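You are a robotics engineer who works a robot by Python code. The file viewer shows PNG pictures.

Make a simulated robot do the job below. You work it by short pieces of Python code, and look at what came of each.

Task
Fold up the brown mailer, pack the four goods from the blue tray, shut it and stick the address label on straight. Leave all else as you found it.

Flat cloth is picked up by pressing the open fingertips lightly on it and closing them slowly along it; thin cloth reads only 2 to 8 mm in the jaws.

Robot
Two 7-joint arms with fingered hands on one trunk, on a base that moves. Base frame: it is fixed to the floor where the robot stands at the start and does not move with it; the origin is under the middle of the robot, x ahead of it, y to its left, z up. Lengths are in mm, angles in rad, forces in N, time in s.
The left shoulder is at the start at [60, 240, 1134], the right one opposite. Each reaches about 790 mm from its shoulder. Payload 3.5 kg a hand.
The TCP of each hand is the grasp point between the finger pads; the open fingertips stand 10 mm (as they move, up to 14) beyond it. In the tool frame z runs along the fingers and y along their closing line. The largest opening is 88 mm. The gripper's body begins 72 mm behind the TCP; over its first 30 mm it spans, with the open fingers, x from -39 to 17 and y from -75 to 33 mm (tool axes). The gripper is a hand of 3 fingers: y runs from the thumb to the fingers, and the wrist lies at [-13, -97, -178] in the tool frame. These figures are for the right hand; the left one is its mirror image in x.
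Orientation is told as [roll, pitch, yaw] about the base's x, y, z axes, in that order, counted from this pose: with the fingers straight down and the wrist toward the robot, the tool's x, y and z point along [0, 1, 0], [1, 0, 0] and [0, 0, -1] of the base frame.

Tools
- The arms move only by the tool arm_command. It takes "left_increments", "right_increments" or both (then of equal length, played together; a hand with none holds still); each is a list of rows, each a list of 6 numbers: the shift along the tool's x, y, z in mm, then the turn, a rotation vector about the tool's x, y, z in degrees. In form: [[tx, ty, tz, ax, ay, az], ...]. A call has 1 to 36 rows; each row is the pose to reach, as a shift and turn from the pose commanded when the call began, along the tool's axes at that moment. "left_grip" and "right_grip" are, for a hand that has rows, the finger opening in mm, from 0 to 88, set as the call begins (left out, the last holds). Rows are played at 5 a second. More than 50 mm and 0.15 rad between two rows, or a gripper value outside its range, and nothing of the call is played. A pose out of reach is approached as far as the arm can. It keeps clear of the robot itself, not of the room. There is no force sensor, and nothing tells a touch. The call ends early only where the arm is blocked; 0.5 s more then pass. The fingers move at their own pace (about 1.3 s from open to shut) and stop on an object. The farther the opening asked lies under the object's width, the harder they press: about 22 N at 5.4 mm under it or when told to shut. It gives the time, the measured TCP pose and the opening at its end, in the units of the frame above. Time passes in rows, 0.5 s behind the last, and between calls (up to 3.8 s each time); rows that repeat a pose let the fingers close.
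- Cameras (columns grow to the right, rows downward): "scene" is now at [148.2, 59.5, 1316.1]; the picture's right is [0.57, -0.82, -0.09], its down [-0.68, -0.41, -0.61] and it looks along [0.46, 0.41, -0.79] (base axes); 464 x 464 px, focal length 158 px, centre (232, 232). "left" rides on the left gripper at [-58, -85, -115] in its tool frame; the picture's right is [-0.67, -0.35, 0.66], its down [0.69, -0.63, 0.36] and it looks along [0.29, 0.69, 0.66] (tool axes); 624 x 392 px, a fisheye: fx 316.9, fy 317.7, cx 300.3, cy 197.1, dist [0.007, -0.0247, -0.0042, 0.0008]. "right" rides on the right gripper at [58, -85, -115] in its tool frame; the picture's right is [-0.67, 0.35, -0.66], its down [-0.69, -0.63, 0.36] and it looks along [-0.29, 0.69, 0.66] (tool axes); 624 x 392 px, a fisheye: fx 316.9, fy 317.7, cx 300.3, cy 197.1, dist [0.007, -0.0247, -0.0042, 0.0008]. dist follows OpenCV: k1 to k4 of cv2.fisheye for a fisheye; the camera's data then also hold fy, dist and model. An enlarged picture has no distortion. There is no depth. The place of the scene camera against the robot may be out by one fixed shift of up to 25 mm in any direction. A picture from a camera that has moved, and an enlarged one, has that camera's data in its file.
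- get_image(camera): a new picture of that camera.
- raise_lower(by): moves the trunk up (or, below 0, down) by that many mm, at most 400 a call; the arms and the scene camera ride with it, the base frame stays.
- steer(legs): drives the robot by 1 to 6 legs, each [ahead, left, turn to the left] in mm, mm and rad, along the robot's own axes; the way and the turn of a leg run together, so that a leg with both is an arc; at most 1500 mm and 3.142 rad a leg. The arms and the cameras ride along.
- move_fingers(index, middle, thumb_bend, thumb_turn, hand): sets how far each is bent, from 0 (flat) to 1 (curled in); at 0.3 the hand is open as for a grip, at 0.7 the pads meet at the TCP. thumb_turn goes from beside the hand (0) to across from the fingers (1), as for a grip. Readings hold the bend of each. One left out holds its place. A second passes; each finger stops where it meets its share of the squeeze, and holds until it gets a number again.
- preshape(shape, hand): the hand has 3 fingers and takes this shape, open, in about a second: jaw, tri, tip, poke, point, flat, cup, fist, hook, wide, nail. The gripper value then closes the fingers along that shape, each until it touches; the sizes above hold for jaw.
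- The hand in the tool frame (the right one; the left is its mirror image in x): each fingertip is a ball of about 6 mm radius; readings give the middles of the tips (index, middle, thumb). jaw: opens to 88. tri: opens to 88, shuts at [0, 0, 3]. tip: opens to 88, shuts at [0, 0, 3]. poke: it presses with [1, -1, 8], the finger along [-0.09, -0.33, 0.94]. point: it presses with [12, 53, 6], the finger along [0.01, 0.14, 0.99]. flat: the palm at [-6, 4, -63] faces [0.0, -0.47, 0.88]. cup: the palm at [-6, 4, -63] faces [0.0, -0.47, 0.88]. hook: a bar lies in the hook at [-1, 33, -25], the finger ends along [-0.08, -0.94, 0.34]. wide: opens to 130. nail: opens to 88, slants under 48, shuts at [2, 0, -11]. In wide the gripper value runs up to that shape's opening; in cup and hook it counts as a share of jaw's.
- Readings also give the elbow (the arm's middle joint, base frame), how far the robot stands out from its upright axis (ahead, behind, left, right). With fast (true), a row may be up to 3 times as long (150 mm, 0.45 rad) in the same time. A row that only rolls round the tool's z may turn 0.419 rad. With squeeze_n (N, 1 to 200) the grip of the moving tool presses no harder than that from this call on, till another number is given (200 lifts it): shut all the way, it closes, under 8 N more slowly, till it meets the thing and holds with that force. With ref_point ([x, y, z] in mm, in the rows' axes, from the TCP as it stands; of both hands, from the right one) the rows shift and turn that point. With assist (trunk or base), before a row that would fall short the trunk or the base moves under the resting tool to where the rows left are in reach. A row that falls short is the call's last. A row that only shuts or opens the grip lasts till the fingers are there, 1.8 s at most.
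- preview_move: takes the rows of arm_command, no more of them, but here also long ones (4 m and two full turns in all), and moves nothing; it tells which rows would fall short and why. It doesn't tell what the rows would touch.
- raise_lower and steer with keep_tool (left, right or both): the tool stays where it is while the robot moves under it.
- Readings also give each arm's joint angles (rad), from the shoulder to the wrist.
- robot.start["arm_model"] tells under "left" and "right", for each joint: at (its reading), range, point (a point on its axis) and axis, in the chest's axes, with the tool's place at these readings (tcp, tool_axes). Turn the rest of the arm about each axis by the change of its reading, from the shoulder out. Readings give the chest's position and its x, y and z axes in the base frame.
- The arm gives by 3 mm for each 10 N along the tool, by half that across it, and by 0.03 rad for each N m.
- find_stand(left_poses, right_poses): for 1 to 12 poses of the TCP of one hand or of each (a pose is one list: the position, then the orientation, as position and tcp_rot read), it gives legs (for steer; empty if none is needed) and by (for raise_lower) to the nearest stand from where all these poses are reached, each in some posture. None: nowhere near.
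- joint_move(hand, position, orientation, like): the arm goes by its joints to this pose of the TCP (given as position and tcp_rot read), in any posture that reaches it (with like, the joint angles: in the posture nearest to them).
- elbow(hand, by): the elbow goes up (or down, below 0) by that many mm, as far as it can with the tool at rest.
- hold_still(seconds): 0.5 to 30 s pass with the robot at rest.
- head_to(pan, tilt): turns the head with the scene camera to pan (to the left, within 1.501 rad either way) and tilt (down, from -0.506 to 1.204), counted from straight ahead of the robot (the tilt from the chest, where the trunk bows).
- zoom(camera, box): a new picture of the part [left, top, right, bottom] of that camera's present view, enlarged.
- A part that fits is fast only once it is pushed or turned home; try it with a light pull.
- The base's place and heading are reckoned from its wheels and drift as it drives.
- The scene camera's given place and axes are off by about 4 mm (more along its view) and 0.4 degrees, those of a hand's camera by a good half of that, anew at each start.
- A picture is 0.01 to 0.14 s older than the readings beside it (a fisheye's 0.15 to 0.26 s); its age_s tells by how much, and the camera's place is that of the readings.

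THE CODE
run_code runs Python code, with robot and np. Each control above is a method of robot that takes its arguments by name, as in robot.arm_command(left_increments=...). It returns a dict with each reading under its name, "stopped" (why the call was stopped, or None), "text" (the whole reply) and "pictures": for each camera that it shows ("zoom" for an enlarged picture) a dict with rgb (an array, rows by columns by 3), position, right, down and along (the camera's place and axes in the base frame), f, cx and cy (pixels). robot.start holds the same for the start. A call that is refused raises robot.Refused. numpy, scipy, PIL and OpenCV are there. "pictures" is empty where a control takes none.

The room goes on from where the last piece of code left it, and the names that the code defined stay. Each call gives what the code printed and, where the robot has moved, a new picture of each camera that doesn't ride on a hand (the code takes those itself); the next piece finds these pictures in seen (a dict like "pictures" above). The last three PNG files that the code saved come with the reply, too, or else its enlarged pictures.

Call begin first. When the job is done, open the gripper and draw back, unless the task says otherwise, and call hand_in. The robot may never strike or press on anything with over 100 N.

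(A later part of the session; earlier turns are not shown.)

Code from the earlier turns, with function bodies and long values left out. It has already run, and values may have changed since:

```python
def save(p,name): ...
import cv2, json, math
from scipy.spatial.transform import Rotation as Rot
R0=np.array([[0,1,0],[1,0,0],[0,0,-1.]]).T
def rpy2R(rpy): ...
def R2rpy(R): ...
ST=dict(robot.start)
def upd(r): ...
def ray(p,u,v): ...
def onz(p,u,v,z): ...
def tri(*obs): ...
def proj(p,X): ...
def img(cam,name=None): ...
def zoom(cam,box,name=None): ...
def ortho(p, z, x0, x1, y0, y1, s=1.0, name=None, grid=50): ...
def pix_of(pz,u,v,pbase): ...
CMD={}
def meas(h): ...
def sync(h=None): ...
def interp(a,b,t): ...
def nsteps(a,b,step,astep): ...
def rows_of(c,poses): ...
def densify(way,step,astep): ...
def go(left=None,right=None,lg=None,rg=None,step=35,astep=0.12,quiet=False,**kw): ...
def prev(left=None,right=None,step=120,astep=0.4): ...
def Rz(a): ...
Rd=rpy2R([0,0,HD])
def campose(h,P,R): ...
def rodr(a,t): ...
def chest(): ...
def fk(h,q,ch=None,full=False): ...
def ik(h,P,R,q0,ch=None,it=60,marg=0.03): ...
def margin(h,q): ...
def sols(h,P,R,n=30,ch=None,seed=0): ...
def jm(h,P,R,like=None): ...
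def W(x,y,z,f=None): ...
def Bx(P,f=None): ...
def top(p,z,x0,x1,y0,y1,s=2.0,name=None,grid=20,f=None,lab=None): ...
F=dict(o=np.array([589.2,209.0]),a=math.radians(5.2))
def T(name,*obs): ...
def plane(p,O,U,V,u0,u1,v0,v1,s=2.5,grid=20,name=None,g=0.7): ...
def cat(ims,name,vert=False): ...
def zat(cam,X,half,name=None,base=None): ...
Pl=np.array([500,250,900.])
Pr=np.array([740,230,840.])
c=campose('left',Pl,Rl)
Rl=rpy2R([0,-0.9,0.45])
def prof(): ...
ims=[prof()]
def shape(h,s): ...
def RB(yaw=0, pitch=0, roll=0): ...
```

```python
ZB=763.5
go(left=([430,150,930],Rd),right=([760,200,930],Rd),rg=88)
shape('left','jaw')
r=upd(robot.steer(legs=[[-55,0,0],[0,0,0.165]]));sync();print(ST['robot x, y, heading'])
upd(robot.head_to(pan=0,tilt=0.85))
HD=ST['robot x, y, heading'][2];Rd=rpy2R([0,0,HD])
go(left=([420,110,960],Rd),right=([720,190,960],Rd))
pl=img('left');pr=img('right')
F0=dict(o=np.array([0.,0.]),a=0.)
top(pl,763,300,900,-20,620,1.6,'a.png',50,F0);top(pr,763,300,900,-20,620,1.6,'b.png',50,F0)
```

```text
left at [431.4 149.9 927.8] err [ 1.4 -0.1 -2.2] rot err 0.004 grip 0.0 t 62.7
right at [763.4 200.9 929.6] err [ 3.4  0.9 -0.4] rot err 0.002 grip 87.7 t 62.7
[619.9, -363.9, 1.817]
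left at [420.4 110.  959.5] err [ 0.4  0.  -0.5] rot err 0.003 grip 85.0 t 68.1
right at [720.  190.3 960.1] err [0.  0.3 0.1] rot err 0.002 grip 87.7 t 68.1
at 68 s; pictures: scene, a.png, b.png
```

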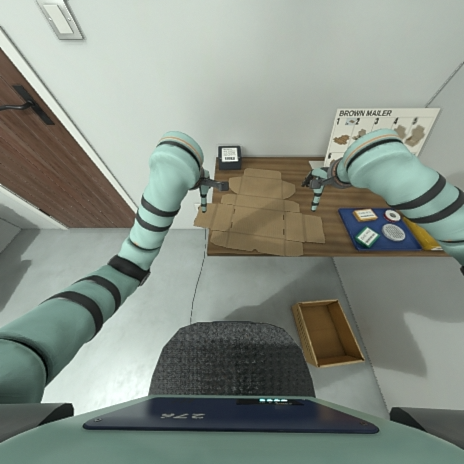

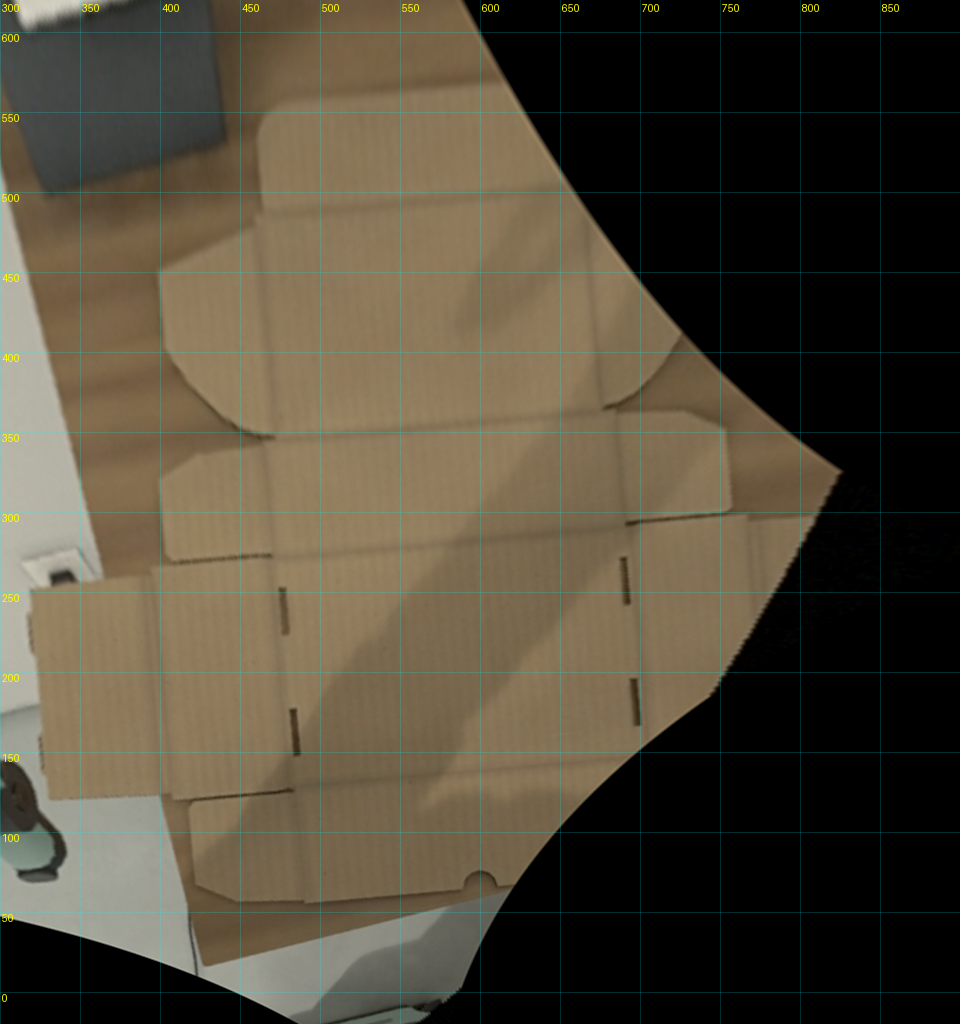

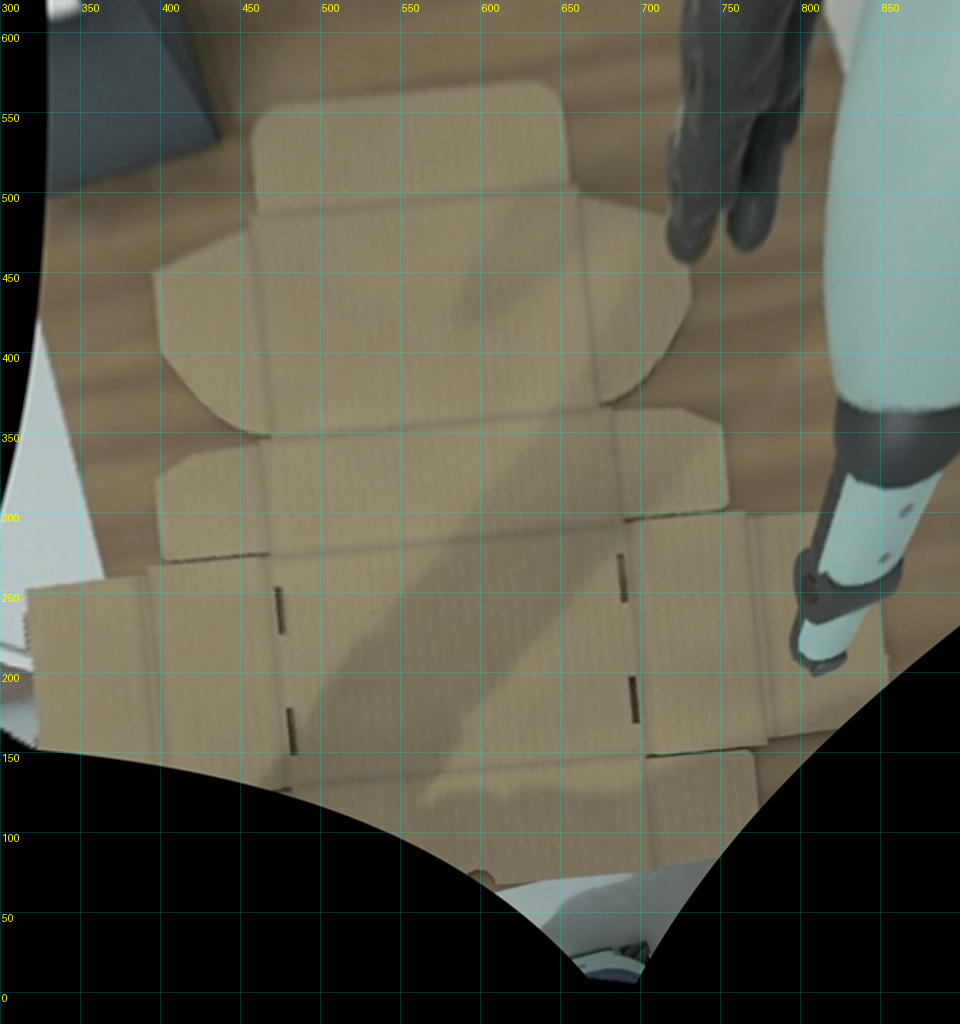

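```python
TF=dict(o=np.array([427.,16.]),a=math.radians(14.15))
F=dict(o=np.array([586.6,209.9]),a=math.radians(5.2))
go(left=([330,60,960],Rd),right=(W(10,0,790),RB(0,1)))
for z in [776,773,771,769.5]:
    go(right=(W(10,0,z),None),quiet=True);print(z,ST['right_position'],ST['right_fingertips'])
```

```text
left at [329.3  60.2 959.1] err [-0.7  0.2 -0.9] rot err 0.005 grip 85.0 t 70.1
right at [598.3 209.4 792.8] err [ 1.741 -1.406  2.8  ] rot err 0.006 grip 87.7 t 70.1
776 [594.7, 209.9, 777.1] [[4.8, 49.0, 1.9], [-10.1, 50.5, 2.4], [0.2, -50.1, 1.4]]
773 [597.4, 210.6, 774.6] [[4.8, 49.0, 1.9], [-10.1, 50.5, 2.4], [0.2, -50.1, 1.4]]
771 [595.5, 211.8, 771.5] [[4.8, 49.0, 1.9], [-10.1, 50.5, 2.4], [0.2, -50.1, 1.4]]
769.5 [594.8, 211.4, 770.2] [[4.8, 49.0, 1.9], [-10.1, 50.5, 2.4], [0.2, -50.1, 1.4]]
at 72 s; pictures: scene
```

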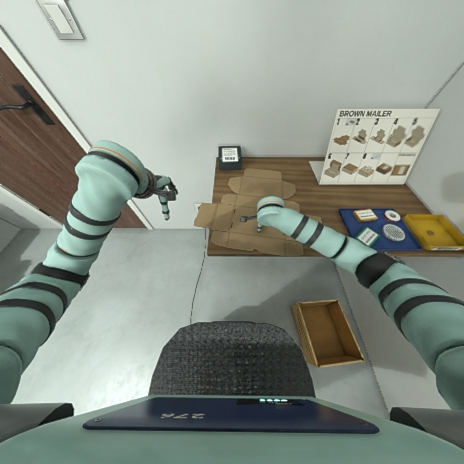

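```python
for z in [768,767]:
    go(right=(W(10,0,z),None),quiet=True);print(z,ST['right_position'],ST['right_fingertips'])
F1=dict(o=W(202,100,0,TF)[:2],a=F['a'])
go(right=(W(10,0,767,F1),None),step=10)
pl=img('left');top(pl,763,-150,450,-60,540,1.6,'a.png',50,TF)
```

```text
768 [595.1, 211.3, 770.0] [[4.8, 49.0, 1.9], [-8.8, 50.4, 3.5], [0.2, -50.1, 1.4]]
767 [594.9, 211.1, 770.1] [[4.8, 49.0, 1.9], [-10.0, 50.7, 3.2], [0.2, -50.1, 1.4]]
right at [608.  166.1 769.8] err [-0.384  2.847  2.8  ] rot err 0.01 grip 83.2 t 74.4
at 74 s; pictures: scene, a.png
```

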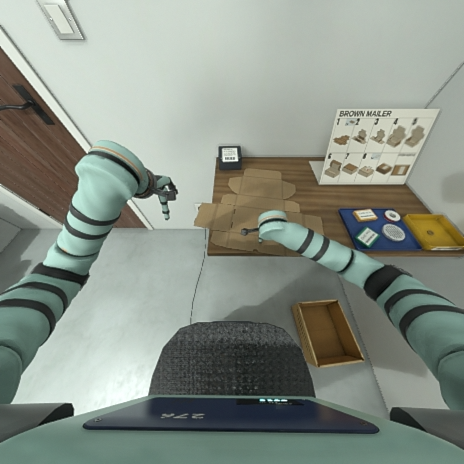

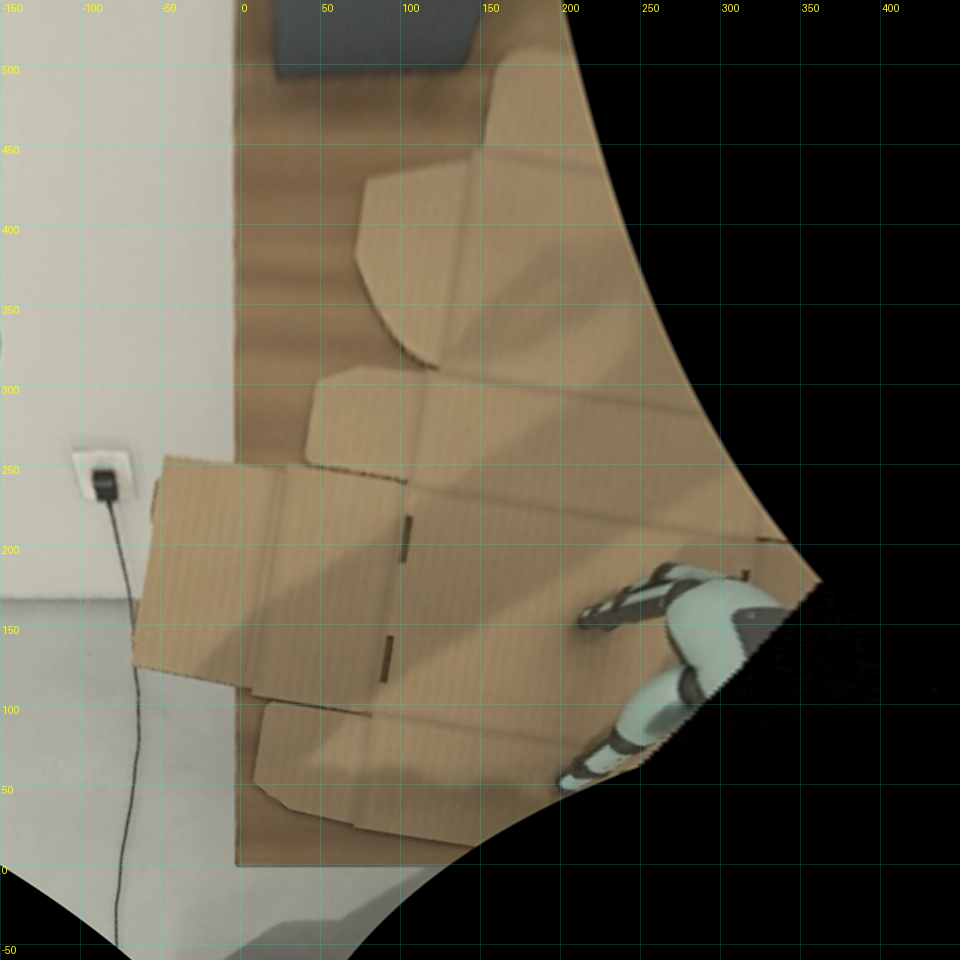

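```python
def tips(h):
    P,R=meas(h);return np.array([P+R@np.array(t) for t in ST[h+'_fingertips']])
def tp(h,X,R,i=0):
    # TCP pose that puts fingertip i's centre at X
    t=np.array(ST[h+'_fingertips'])
    t=t[i] if isinstance(i,int) else t[list(i)].mean(0)
    return (np.array(X,float)-R@t,R)
go(right=(W(10,0,830,F1),None))
shape('right','point');robot.hold_still(seconds=0.5)
upd(robot.hold_still(seconds=0.5));print(ST['right_fingertips'])
Rp=RB(0,20)
t=np.array(ST['right_fingertips']);print('tip heights',[(Rp@x)[2] for x in t])
```

```text
right at [609.1 163.8 831.1] err [0.716 0.547 1.1  ] rot err 0.006 grip 81.4 t 75.3
[[11.9, 52.1, 0.4], [-7.9, -6.2, -48.3], [14.8, 26.5, -23.1]]
tip heights [np.float64(17.443372418952972), np.float64(43.26662869534022), np.float64(30.770433338284704)]
at 78 s; pictures: scene
```

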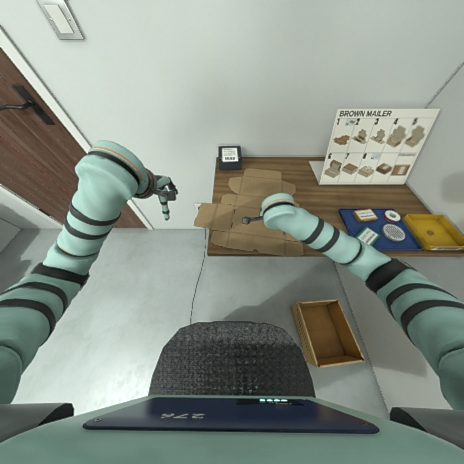

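```python
def shape(h,s):
    upd(robot.preshape(shape=s,hand=h));return upd(robot.hold_still(seconds=0.8))
shape('right','flat');print(ST['right_fingertips'])
t=np.array(ST['right_fingertips'])
for roll in(-8,-4,0,4,8): print(roll,[round((RB(0,10,roll)@x)[2],1) for x in t])
```

```text
[[9.4, 80.5, -21.5], [-10.2, 89.5, -15.9], [33.8, 47.7, -38.9]]
-8 [np.float64(33.7), np.float64(32.4), np.float64(41.6)]
-4 [np.float64(34.5), np.float64(31.9), np.float64(44.2)]
0 [np.float64(35.2), np.float64(31.2), np.float64(46.6)]
4 [np.float64(35.7), np.float64(30.5), np.float64(48.8)]
8 [np.float64(36.2), np.float64(29.6), np.float64(50.9)]
at 80 s; pictures: scene
```

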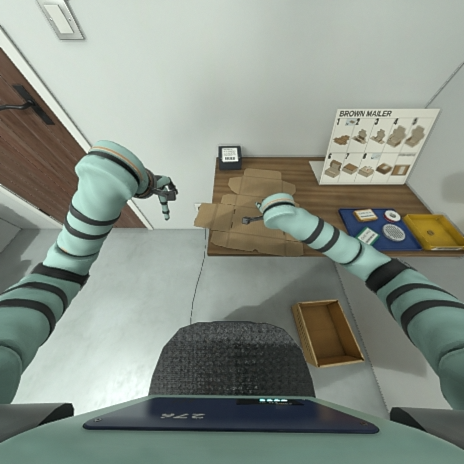

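```python
Rp=RB(0,5,-8)
def descend(h,X,R,i,z0,zmin,dz=1.5,lim=2.0):
    z=z0
    while z>=zmin:
        go(**{h:tp0(h,[X[0],X[1],z],R,i)},quiet=True)
        zt=tips(h)[i][2] if isinstance(i,int) else tips(h)[list(i)][:,2].min()
        print(' cmd',z,'tip',round(zt,1))
        if zt-z>lim:break
        z-=dz
    return z
TIP={}
def settips(h): TIP[h]=np.array(ST[h+'_fingertips'])
def tp0(h,X,R,i=0):
    t=TIP[h][i] if isinstance(i,int) else TIP[h][list(i)].mean(0)
    return (np.array(X,float)-R@t,R)
settips('right')
X=W(0,80,0)
go(right=tp0('right',[X[0],X[1],790],Rp,1))
z=descend('right',X,Rp,1,773,763)
d=W(0,-49,0,TF)-W(0,0,0,TF)
go(right=(CMD['right'][0]+d,None),step=10)
pl=img('left');top(pl,763,-150,450,-60,540,1.6,'a.png',50,TF)
```

```text
right at [579.3 201.2 766.3] err [-0.139 -0.353  1.2  ] rot err 0.005 grip 80.8 t 80.7
 cmd 773 tip 772.4
 cmd 771.5 tip 771.9
 cmd 770.0 tip 770.3
 cmd 768.5 tip 769.9
 cmd 767.0 tip 768.3
 cmd 765.5 tip 768.1
right at [591.1 155.3 741.6] err [-0.318  1.26   1.   ] rot err 0.005 grip 80.8 t 85.8
at 86 s; pictures: scene, a.png
```

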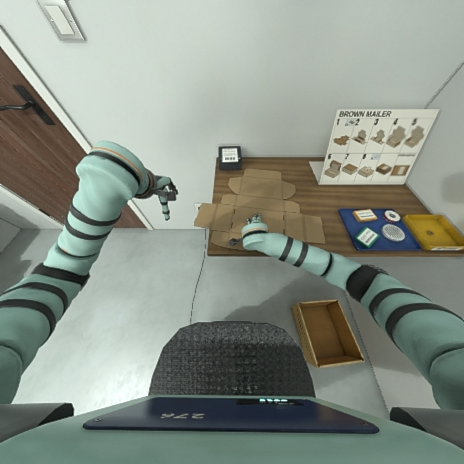

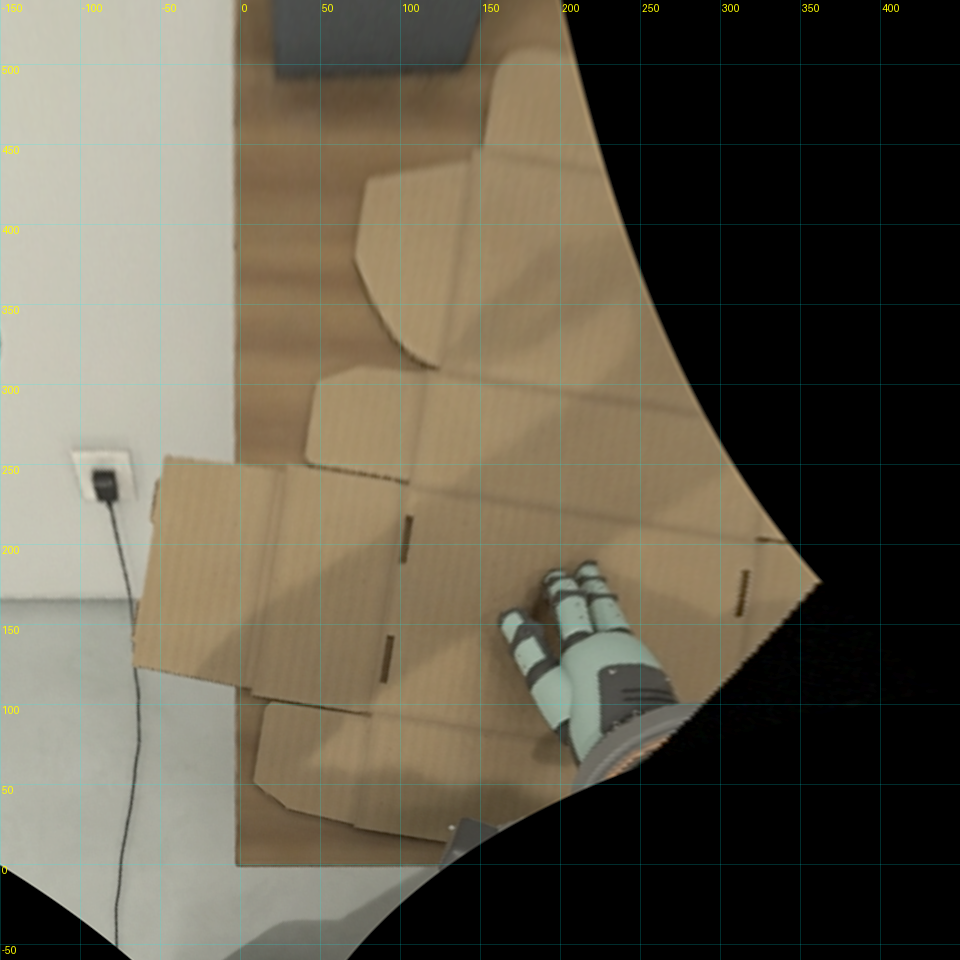

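```python
go(right=(CMD['right'][0]+[120,0,130],None))
shape('right','jaw')
for yaw,pitch in((-90,90),(-90,70),(-70,80),(-60,80),(-45,80)):
    R=RB(yaw,pitch);P=W(-245,0,765);s=sols('left',P,R,25);print(yaw,pitch,len(s))
    for q in s[:3]: print('  ',q,margin('left',q).min().round(2),fk('left',q,full=True)[2][3])
print(ST['left_joint angles'])
```

```text
right at [712.2 155.  870.9] err [0.782 0.96  0.3  ] rot err 0.001 grip 80.8 t 87.6
-90 90 0
-90 70 0
-70 80 0
-60 80 0
-45 80 0
[0.78, 0.632, -0.311, 2.201, 1.508, -2.487, 1.761]
at 89 s; pictures: scene
```

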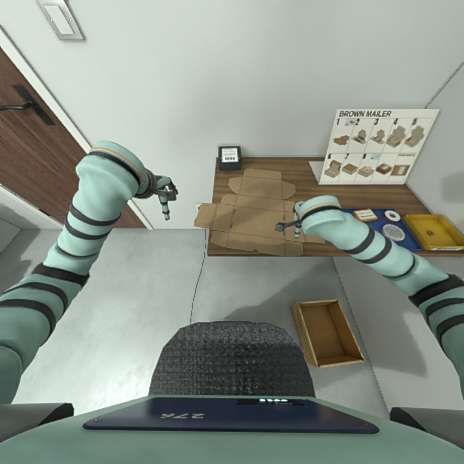

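```python
def Rzy(z,y):
    # tool z and y given in the box frame
    z=np.array(z,float);z/=np.linalg.norm(z);y=np.array(y,float);y-=z*(y@z);y/=np.linalg.norm(y)
    return Rz(F['a'])@np.stack([np.cross(y,z),y,z],1)
def show(h,P,R,n=25,k=3,ch=None):
    s=sols(h,P,R,n,ch);print(' sols',len(s))
    for q in s[:k]: print('  ',q,margin(h,q).min().round(2),fk(h,q,ch,full=True)[2][3].round())
    return s
for z,y,P in(([1,0,0],[0,0,-1],(-245,0)),([1,1,0],[0,0,-1],(-245,-45)),([0,1,0],[0,0,-1],(-235,-45)),([0,1,-0.3],[0,0,1],(-235,-45)),([0.5,1,-0.3],[0,0,1],(-235,-45))):
    print(z,y);show('left',W(*P,765),Rzy(z,y))
```

```text
[1, 0, 0] [0, 0, -1]
 sols 0
[1, 1, 0] [0, 0, -1]
 sols 14
   [ 0.699  0.883 -0.968  1.506 -1.708  0.43  -0.754] 1.01 [ 147. -250.  970.]
   [ 0.906  0.967 -1.312  1.513 -1.362  0.189 -0.778] 1.0 [ 135. -221. 1014.]
   [ 1.004  0.983 -1.466  1.514 -0.938  0.097 -1.074] 1.0 [ 134. -207. 1032.]
[0, 1, 0] [0, 0, -1]
 sols 12
   [ 0.396  0.412 -0.623  1.716  0.16  -1.066 -2.077] 0.8 [ 260. -291.  865.]
   [ 0.976  0.772 -1.459  1.735  0.237 -1.163 -1.152] 0.78 [ 176. -181.  990.]
   [ 0.358  0.352 -0.554  1.714  0.154 -1.054 -2.175] 0.75 [ 276. -298.  856.]
[0, 1, -0.3] [0, 0, 1]
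 sols 14
   [ 0.798  0.573 -1.535  1.239  1.283  1.665 -1.177] 0.97 [ 222. -204.  925.]
   [ 0.522  0.488 -1.036  1.234  1.021  1.267 -1.029] 0.89 [ 243. -264.  881.]
   [ 0.401  0.388 -0.782  1.228  0.821  1.071 -0.899] 0.79 [ 270. -290.  861.]
[0.5, 1, -0.3] [0, 0, 1]
 sols 17
   [ 0.715  0.628 -1.308  1.043  0.729  1.332 -0.442] 1.01 [ 207. -226.  922.]
   [ 0.599  0.578 -1.046  1.039  0.514  1.196 -0.309] 0.98 [ 218. -248.  902.]
   [ 0.593  0.575 -1.033  1.039  0.502  1.189 -0.302] 0.98 [ 219. -249.  901.]
at 89 s; pictures: none, as the robot has not moved
```

```python
Rg=Rzy([0.3,1,0],[0,0,-1]);Pg=W(-236,-38,763)
Pa=Pg-Rg[:,2]*110+[0,0,60]
q,e=ik('left',Pa,Rg,[0.976,0.772,-1.459,1.735,0.237,-1.163,-1.152]);print(q,e)
go(left=([250,30,950],None))
jm('left',Pa+[-40,-10,50],Rg,q)
go(left=(Pg-Rg[:,2]*70,Rg),lg=50)
pl=img('left','a.png');print(ST['left_fingertips'])
```

```text
[ 0.952  1.22  -1.55   2.206  0.03  -0.926 -1.26 ] 0.00021013087058200692
left at [250.9  29.6 946.8] err [ 0.9 -0.4 -3.2] rot err 0.005 grip 85.0 t 92.9
code37:6: UserWarning: Gimbal lock detected. Setting third angle to zero since it is not possible to uniquely determine all angles.
  jm('left',Pa+[-40,-10,50],Rg,q)
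left at [291.8  32.1 874.4] q [0.976, 1.452, -1.478, 2.33, 0.112, -0.791, -1.356] elbow [77.7, -300.9, 1120.0] t 95.6
left at [342.   81.7 762.5] err [ 0.94  -0.372 -0.5  ] rot err 0.005 grip 43.9 t 96.9
[[-5.0, 29.1, 4.0], [9.1, 30.6, 3.7], [0.4, -24.8, 1.7]]
at 97 s; pictures: scene, a.png
```

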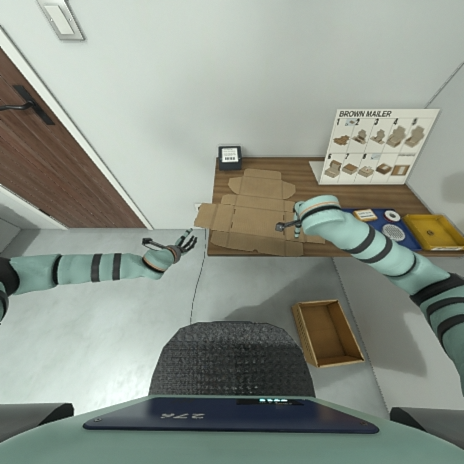

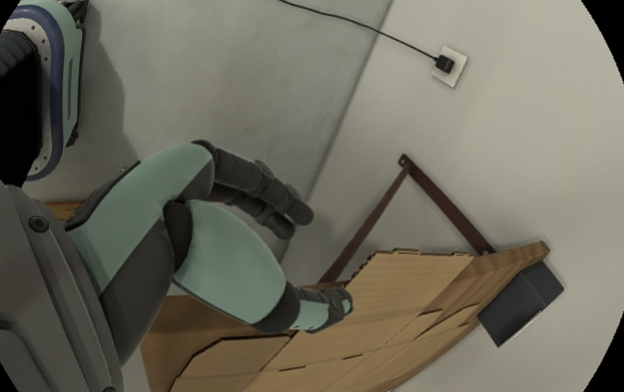

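```python
import warnings;warnings.filterwarnings('ignore')
go(left=(Pg,Rg),step=15)
go(left=[(Pg,Rg)]*8,lg=0,squeeze_n=15);print(ST['left_fingertips'])
def carry(pose,Fa,Fb):
    b=Bx(pose[0],Fa);return (W(*b,Fb),Rz(Fb['a']-Fa['a'])@pose[1])
Fm=dict(o=W(190,100,0,TF)[:2],a=F['a']+math.radians(3))
go(left=carry((Pg,Rg),F,Fm),step=8)
go(right=([640,170,960],Rd))
pr=img('right');top(pr,763,-150,450,-60,540,1.6,'a.png',50,TF)
```

```text
left at [355.2 149.8 763.8] err [ 0.185 -0.867  0.8  ] rot err 0.006 grip 49.4 t 100.4
left at [355.3 149.7 763.8] err [ 0.285 -0.967  0.8  ] rot err 0.007 grip 0.0 t 103.8
[[-5.1, 1.1, 3.4], [10.1, 2.3, 3.8], [0.8, -9.2, 3.5]]
left at [358.   87.5 763.5] err [-0.622 -0.642  0.5  ] rot err 0.005 grip 0.0 t 105.9
right at [639.1 170.6 962. ] err [-0.9  0.6  2. ] rot err 0.006 grip 82.1 t 107.2
at 107 s; pictures: scene, a.png
```

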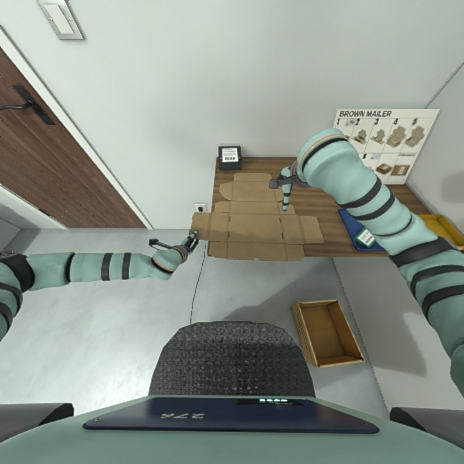

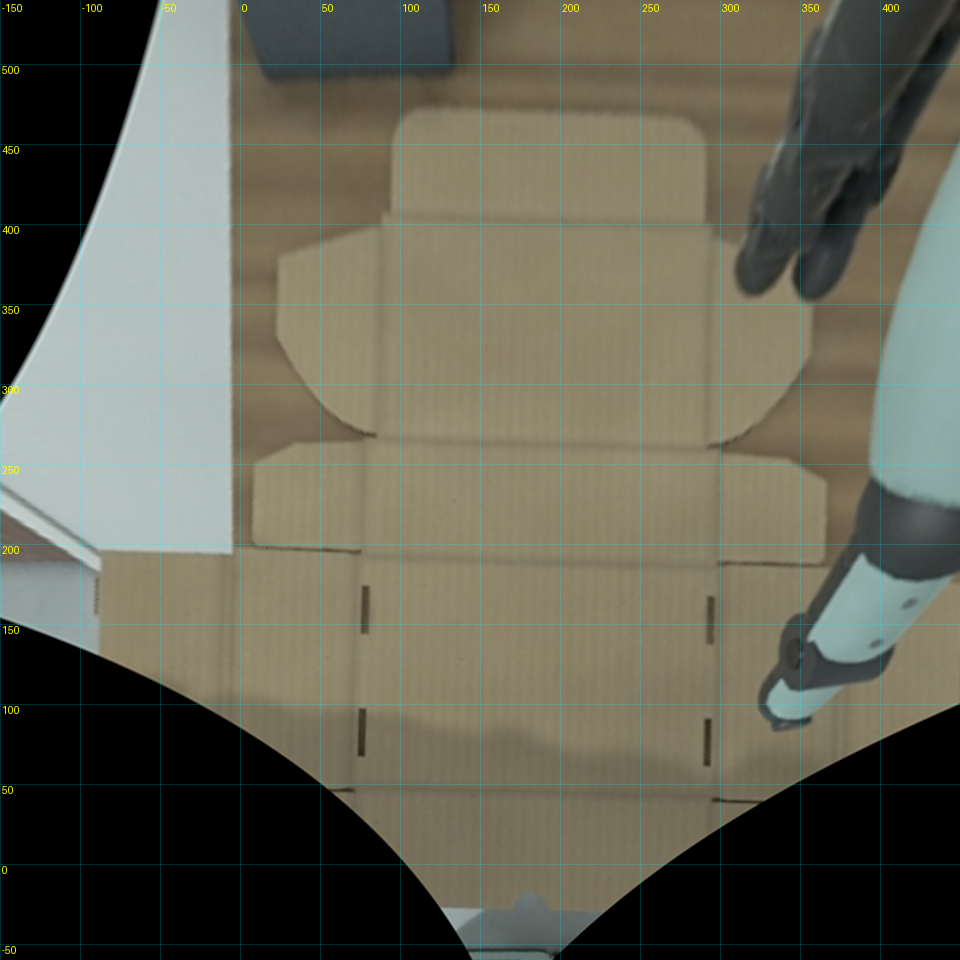

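```python
d=W(-98,-42,0,TF)-W(0,0,0,TF)
go(left=(CMD['left'][0]+d,None),right=(CMD['right'][0]+d+[-10,-30,0],None),step=8)
pr=img('right');top(pr,763,-200,400,-120,480,1.6,'a.png',50,TF)
```

```text
left at [273.3  23.1 763.2] err [-0.563 -0.359  0.2  ] rot err 0.007 grip 0.0 t 113.3
right at [545.2  76.  960.3] err [-0.041  0.683  0.3  ] rot err 0.005 grip 82.1 t 113.3
at 113 s; pictures: scene, a.png
```

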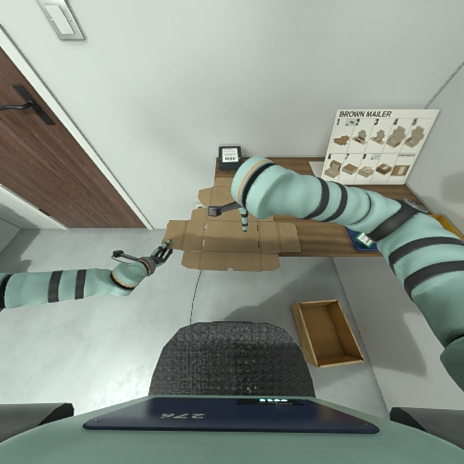

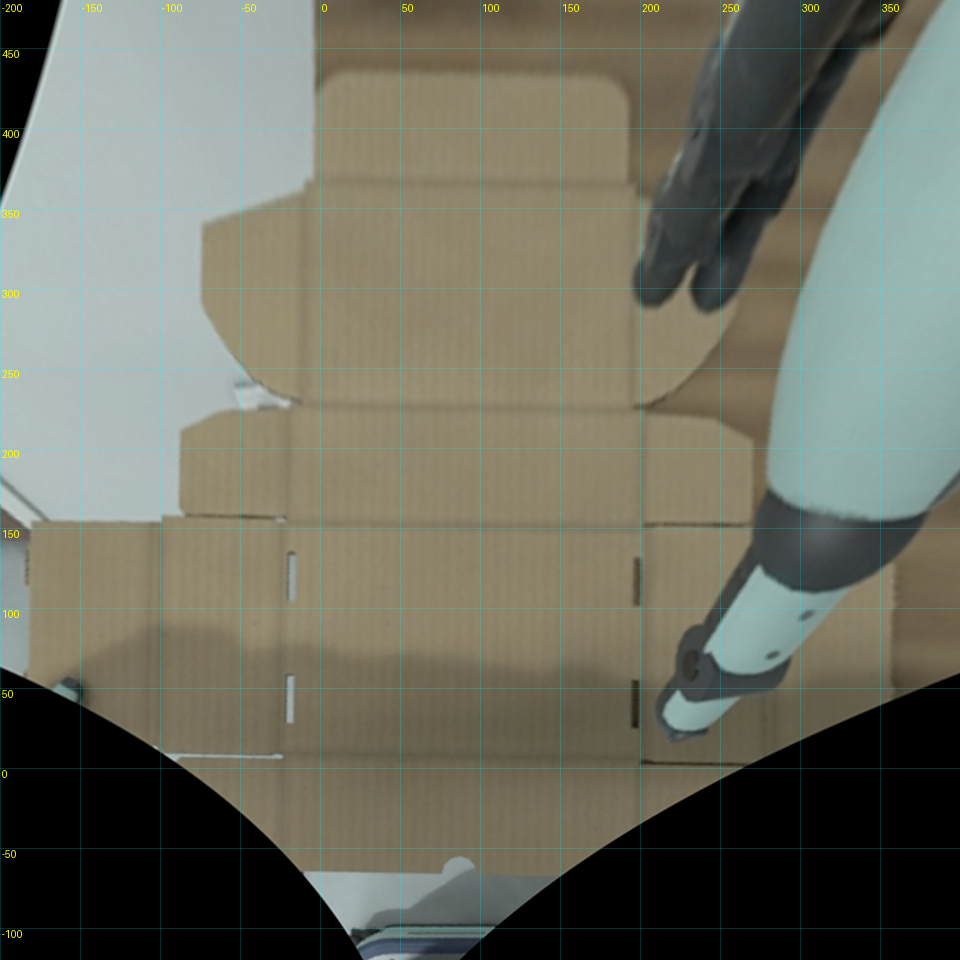

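```python
d=W(-11,-22,0,TF)-W(0,0,0,TF)
go(left=(CMD['left'][0]+d,None),step=8)
go(left=[CMD['left']]*5,lg=50,squeeze_n=200)
P,R=CMD['left'];go(left=(P-R[:,2]*70+W(-20,0,0,TF)-W(0,0,0,TF),None),right=(W(160,20,950,TF),Rd))
pr=img('right');top(pr,763,-220,380,-120,480,1.6,'a.png',50,TF);pl=img('left','b.png')
```

```text
left at [268.4  -0.2 763.5] err [-0.174  0.363  0.5  ] rot err 0.006 grip 0.0 t 116.7
left at [268.6   0.  763.6] err [0.026 0.563 0.6  ] rot err 0.005 grip 50.2 t 119.3
left at [238.9 -74.9 763.6] err [ 0.064 -0.217  0.6  ] rot err 0.009 grip 50.2 t 120.5
right at [575.8  75.5 949.1] err [-1.456  0.993 -0.9  ] rot err 0.004 grip 82.1 t 120.5
at 122 s; pictures: scene, a.png, b.png
```

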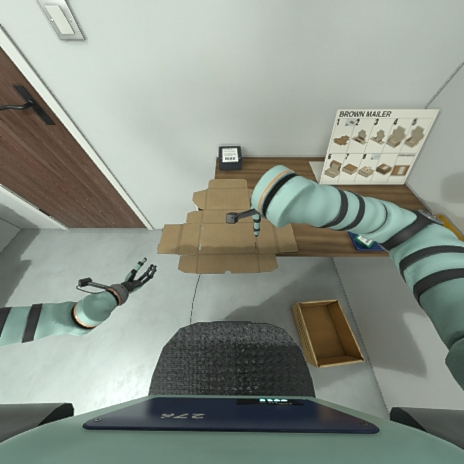

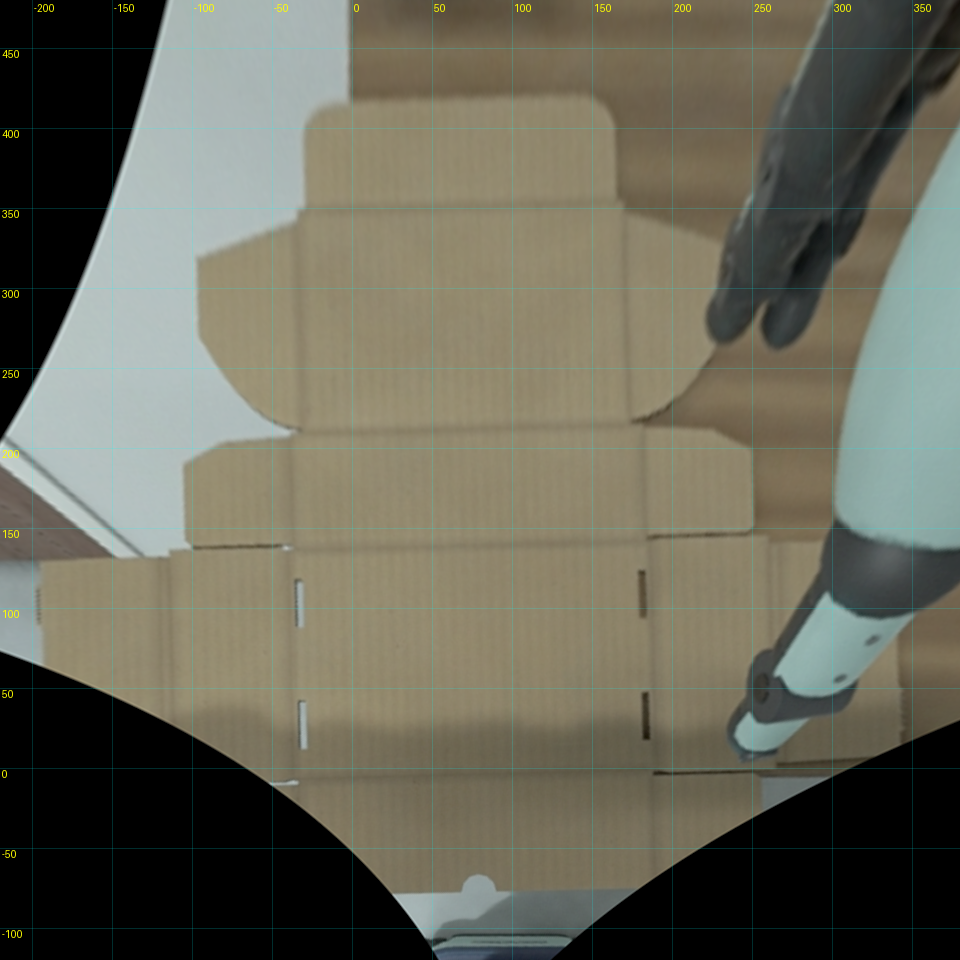

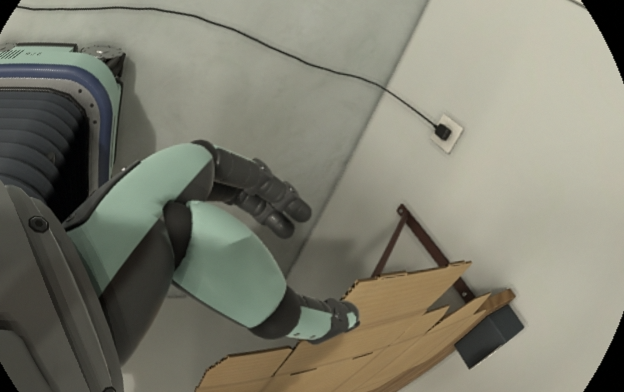

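```python
go(left=(W(-260,-60,880,TF),None),right=(W(200,40,980,TF),None))
upd(robot.steer(legs=[[60,40,0]]));r=upd(robot.raise_lower(by=-80));sync();print(r['text'])
HD=ST['robot x, y, heading'][2]
go(right=(W(170,70,930,TF),Rd))
pr=img('right');top(pr,763,-220,380,-120,480,1.6,'a.png',50,TF);pl=img('left','b.png')
```

```text
left at [ 190.4 -105.1  881. ] err [0.844 0.639 1.   ] rot err 0.004 grip 50.2 t 125.0
right at [609.5 103.7 980.6] err [-1.653  0.021  0.6  ] rot err 0.001 grip 82.1 t 125.0
clock: 128.3
left_position: [138.0, -56.9, 802.7]
left_tcp_rot: [1.576, 1.568, -0.148]
left_grip_width: 50.2
left_shape: jaw
left_bend: [0.47, 0.47, 0.47, 1.0]
left_fingertips: [[-4.1, 31.2, 2.4], [8.6, 31.3, 3.6], [0.2, -31.6, 3.0]]
left_joint angles: [0.148, 2.107, -1.093, 2.494, -1.023, -0.792, -0.356]
left_elbow: [42.5, -313.0, 1166.1]
right_position: [556.9, 152.6, 904.0]
right_tcp_rot: [-0.005, -0.007, 1.817]
right_grip_width: 82.1
right_shape: jaw
right_bend: [0.3, 0.3, 0.35, 0.97]
right_fingertips: [[5.3, 50.4, 2.2], [-9.2, 49.5, 3.5], [-0.7, -49.5, 2.3]]
right_joint angles: [1.738, 1.072, -1.243, 2.379, 1.676, -1.955, 2.337]
right_elbow: [870.9, 135.5, 1093.9]
trunk travel left (down, up): [-135.0, 319.0]
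robot x, y, heading: [571.1, -314.4, 1.813]
stands out: [522.0, 263.0, 584.0, 462.0]
chest position: [557.8, -265.2, 1050.5]
chest axes: [[-0.2346, 0.9347, -0.2672], [-0.9699, -0.2436, -0.0007], [-0.0657, 0.259, 0.9636]]
head pan, tilt: [0.002, 0.85]
right at [575.  126.4 926.9] err [ 0.27   0.965 -3.1  ] rot err 0.003 grip 82.1 t 129.3
at 131 s; pictures: scene, a.png, b.png
```

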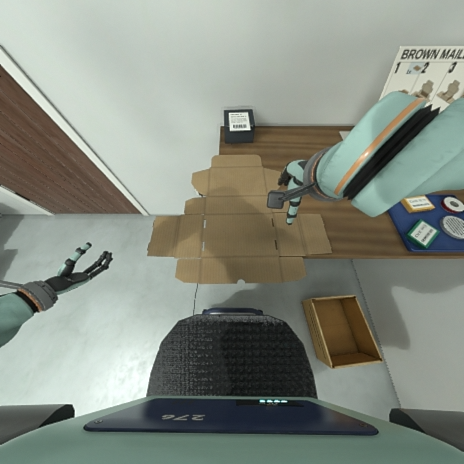

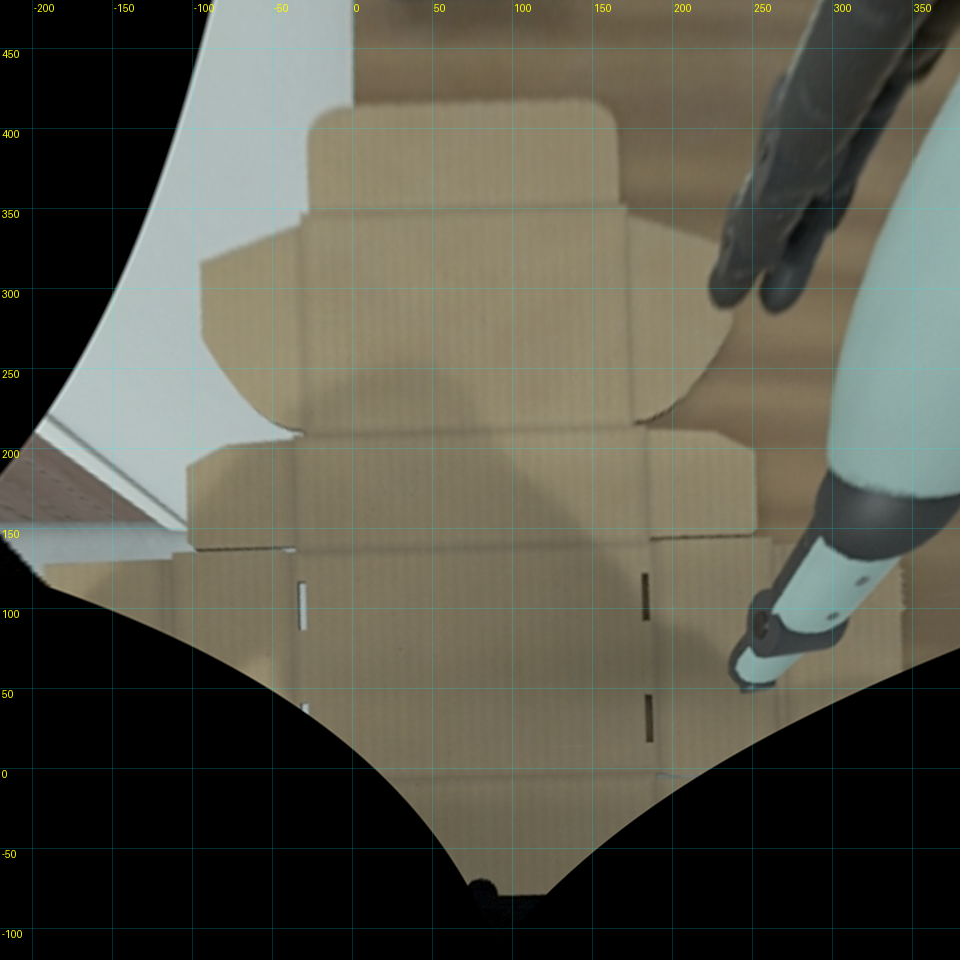

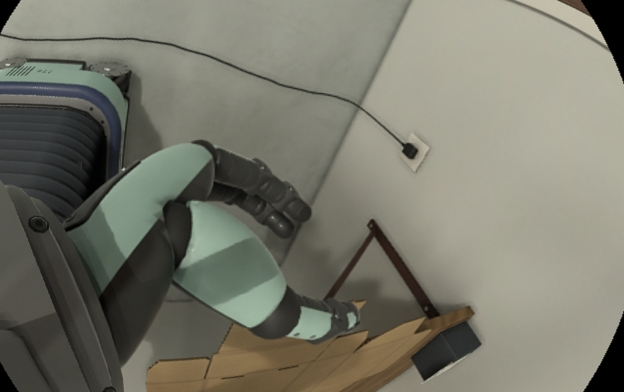

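```python
F=dict(o=W(77,66.3,0,TF)[:2],a=TF['a']+math.radians(1.5))
def Rfn(d,up,f=(0,0.8,0.6),n=(0,-0.6,0.8)):
    # tool vector f along d, tool vector n toward up (box frame)
    def fr(a,b):
        a=np.array(a,float);a/=np.linalg.norm(a);b=np.array(b,float);b-=a*(a@b);b/=np.linalg.norm(b);return np.stack([a,b,np.cross(a,b)],1)
    return Rz(F['a'])@fr(d,up)@fr(f,n).T
def chain(h,poses,n=25,k=4,q0=None):
    out=[]
    for q in ([np.array(q0)] if q0 is not None else sols(h,poses[0][0],poses[0][1],n)):
        qs=[];ok=True;c=q
        for P,R in poses:
            c2,e=ik(h,P,R,c)
            if e>3e-3: ok=False;break
            qs.append(c2);c=c2
        if ok: out.append((min(margin(h,x).min() for x in qs),qs))
        elif q0 is not None: print('  fails at',len(qs),c2,e)
    out.sort(key=lambda o:-o[0])
    for m,qs in out[:k]: print('  ',round(m,2),qs[0],qs[-1],Bx(fk(h,qs[0],full=True)[2][3]).round())
    if not out: print('  none')
    return out
shape('left','flat');settips('left');print(TIP['left'])
Rb=Rfn([1,0.1,-0.17],[0,0.36,1])
def backpt(th,r=56,x=-93,off=7):
    t=math.radians(th);return W(x,72+r*math.cos(t)+off*math.sin(t),ZB-1+r*math.sin(t)-off*math.cos(t))
poses=[tp0('left',backpt(0)+[0,0,-35]-Rz(F['a'])@[100,0,0],Rb,1)]+[tp0('left',backpt(t),Rb,1) for t in(0,30,60,90,120)]
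cl=chain('left',poses);print(ST['left_joint angles'])
Rh=Rzy([0,math.sin(0.6),-math.cos(0.6)],[-1,0,0])
cr=chain('right',[(W(0,35,820),Rh),(W(0,35,770),Rh)]);print(ST['right_joint angles'])
```

```text
[[-10.3  78.7 -17.7]
 [  8.3  89.7 -17.1]
 [-34.1  48.2 -39.8]]
   0.65 [ 0.586  0.53   0.061  1.087 -1.527  1.781 -1.895] [ 0.354  0.371  0.086  1.861 -1.637  1.432 -1.277] [-397. -186.  802.]
   0.65 [ 0.593  0.466  0.171  1.088 -1.676  1.861 -1.897] [ 0.369  0.251  0.182  1.862 -1.797  1.587 -1.299] [-382. -184.  795.]
   0.65 [ 0.6    0.698 -0.233  1.088 -1.148  1.609 -1.942] [ 0.368  0.695 -0.177  1.862 -1.181  1.067 -1.343] [-431. -182.  827.]
   0.65 [ 0.609  0.73  -0.294  1.089 -1.074  1.582 -1.96 ] [ 0.381  0.756 -0.232  1.863 -1.083  1.008 -1.38 ] [-437. -181.  832.]
[0.148, 2.098, -1.091, 2.492, -1.018, -0.787, -0.365]
   0.24 [ 1.011  0.76  -0.844  2.275  1.106 -1.376  0.085] [ 0.896  0.728 -0.887  2.208  0.959 -1.261 -0.02 ] [ 366. -112.  891.]
   0.15 [ 0.511 -0.251 -0.176  2.245  1.08  -2.245 -0.533] [ 0.391 -0.187 -0.224  2.179  0.956 -1.97  -0.73 ] [ 122. -250.  764.]
   0.08 [ 2.389  0.689 -2.386  2.271  2.782  0.684 -1.75 ] [ 2.231  0.623 -2.387  2.203  2.688  0.784 -1.791] [ 246.  -59. 1220.]
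   0.07 [ 2.479  0.582 -2.491  2.267 -0.143 -0.727  2.003] [ 2.322  0.511 -2.495  2.198 -0.139 -0.837  2.   ] [ 211.  -67. 1238.]
[1.822, 1.141, -1.223, 2.478, 1.806, -1.972, 2.402]
at 134 s; pictures: scene
```

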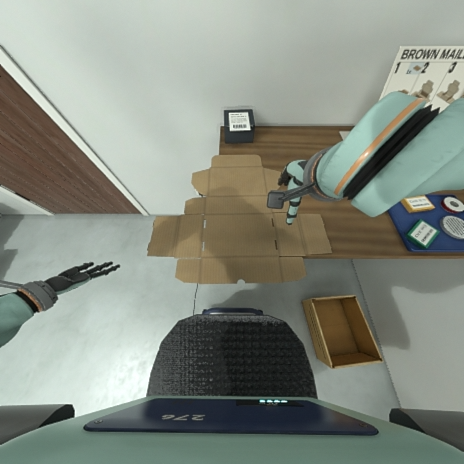

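```python
def jpath(h,q1,n=8):
    q0=np.array(ST[h+'_joint angles'])
    for t in np.linspace(0,1,n):
        P,R,pts,_=fk(h,q0+(q1-q0)*t,full=True);tipsw=[P+R@np.array(x) for x in ST[h+'_fingertips']]
        print('  tip',Bx(tipsw[1]).round(),'th',Bx(tipsw[2]).round(),'wrist',Bx(pts[5]).round(),'elbow',Bx(pts[3]).round())
pA=tp0('left',W(-350,130,800),Rb,1)
q,e=ik('left',*pA,[0.6,0.698,-0.233,1.088,-1.148,1.609,-1.942]);print(q,e);jpath('left',q)
prev(right=[(W(20,20,860),Rh),(W(0,35,790),Rh)],step=40,astep=0.14)
```

```text
[ 0.731  0.98  -0.25   0.757 -1.183  2.112 -2.151] 0.00016487081931800476
  tip [-375.  -77.  714.] th [-423.  -80.  756.] wrist [-438. -225.  901.] elbow [-538. -276. 1165.]
  tip [-410.  -30.  673.] th [-452.  -25.  720.] wrist [-466. -158.  876.] elbow [-553. -275. 1123.]
  tip [-436.   20.  652.] th [-474.   33.  701.] wrist [-490.  -89.  866.] elbow [-561. -268. 1079.]
  tip [-446.   63.  650.] th [-484.   83.  697.] wrist [-514.  -26.  869.] elbow [-561. -255. 1036.]
  tip [-438.   95.  662.] th [-478.  120.  704.] wrist [-539.   25.  876.] elbow [-553. -236.  995.]
  tip [-412.  115.  691.] th [-457.  145.  722.] wrist [-565.   61.  876.] elbow [-537. -213.  958.]
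  tip [-377.  125.  737.] th [-427.  160.  754.] wrist [-585.   83.  861.] elbow [-514. -187.  926.]
  tip [-350.  130.  800.] th [-401.  167.  800.] wrist [-592.   96.  827.] elbow [-483. -160.  901.]
every row is in reach
right fingertips at the last pose, as now bent (base frame): [[429.0, 118.0, 783.0], [426.0, 129.0, 790.0], [524.0, 148.0, 786.0]]
at 136 s; pictures: scene
```

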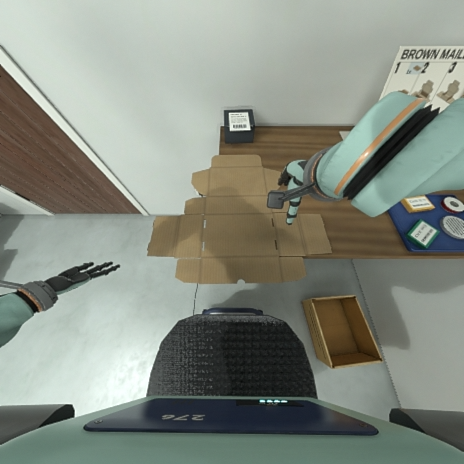

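```python
def level(h,R,i,j):
    d=R@(TIP[h][i]-TIP[h][j]);ax=np.cross(d,[0,0,1.]);ax/=np.linalg.norm(ax)
    return Rot.from_rotvec(-ax*math.asin(d[2]/np.linalg.norm(d))).as_matrix()@R
jm('left',*pA,q)
settips('right');Rh=level('right',Rh,0,2)
go(right=[(W(20,20,860),Rh),tp0('right',W(0,33,780),Rh,(0,2))])
print(tips('right'))
z=descend('right',W(0,33,0),Rh,(0,2),771,762,lim=3.3)
print([Bx(t) for t in tips('right')])
pl=img('left','a.png')
```

```text
Traceback (most recent call last):
  File "code44", line 5, in <module>
    jm('left',*pA,q)
    ~~^^^^^^^^^^^^^^
  File "code13", line 5, in jm
    r=upd(robot.joint_move(**a));CMD[h]=(np.array(P,float),R)
          ~~~~~~~~~~~~~~~~^^^^^
Refused: it found no way there; nothing moved
at 139 s; pictures: scene
```

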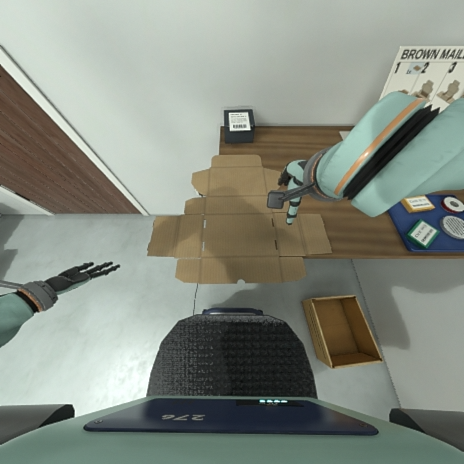

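```python
Pm=tp0('left',W(-380,30,800),interp(CMD['left'],pA,0.5)[1],1)
prev(left=[Pm,pA],step=40,astep=0.14)
chain('left',densify({'left':[Pm,pA]},30,0.1)['left'],q0=ST['left_joint angles']);
```

```text
every row is in reach
left fingertips at the last pose, as now bent (base frame): [[97.0, 145.0, 799.0], [112.0, 130.0, 799.0], [53.0, 152.0, 799.0]]
   0.11 [ 0.183  2.129 -1.07   2.402 -1.295 -0.727 -0.066] [ 0.833  1.129 -0.756  0.764 -2.503 -2.044  2.227] [-533. -276. 1174.]
at 141 s; pictures: scene
```

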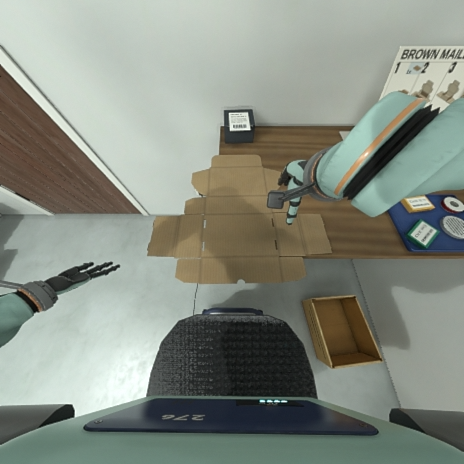

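```python
go(left=[Pm,pA]);print(ST['left_joint angles'])
prev(left=[tp0('left',W(-200,130,730),Rb,1)]+[tp0('left',backpt(t),Rb,1) for t in(0,30,60,90,120)],step=40)
settips('right');Rh=level('right',Rh,0,2)
go(right=[(W(20,20,860),Rh),tp0('right',W(0,33,780),Rh,(0,2))])
print(tips('right'))
z=descend('right',W(0,33,0),Rh,(0,2),771,762,lim=3.3)
print([Bx(t) for t in tips('right')])
pl=img('left','a.png')
```

```text
left at [ 54.4 139.3 867.5] err [-0.719 -0.797 -2.576] rot err 0.004 grip 0.0 t 145.1
[0.827, 1.15, -0.775, 0.799, -2.492, -2.018, 2.201]
every row is in reach
left fingertips at the last pose, as now bent (base frame): [[366.0, 137.0, 814.0], [381.0, 122.0, 814.0], [322.0, 145.0, 813.0]]
right at [478.1 132.8 780.3] err [ 1.184  1.153 -2.838] rot err 0.003 grip 82.1 t 149.1
[[430.27  116.209 777.119]
 [427.939 128.774 784.15 ]
 [525.213 147.861 777.207]]
 cmd 771 tip 767.7
 cmd 769.5 tip 768.4
 cmd 768.0 tip 767.8
 cmd 766.5 tip 767.8
 cmd 765.0 tip 767.7
 cmd 763.5 tip 767.6
[array([-47.139,  30.779, 767.579]), array([-47.494,  43.418, 774.802]), array([ 52.067,  35.205, 769.558])]
at 153 s; pictures: scene, a.png
```

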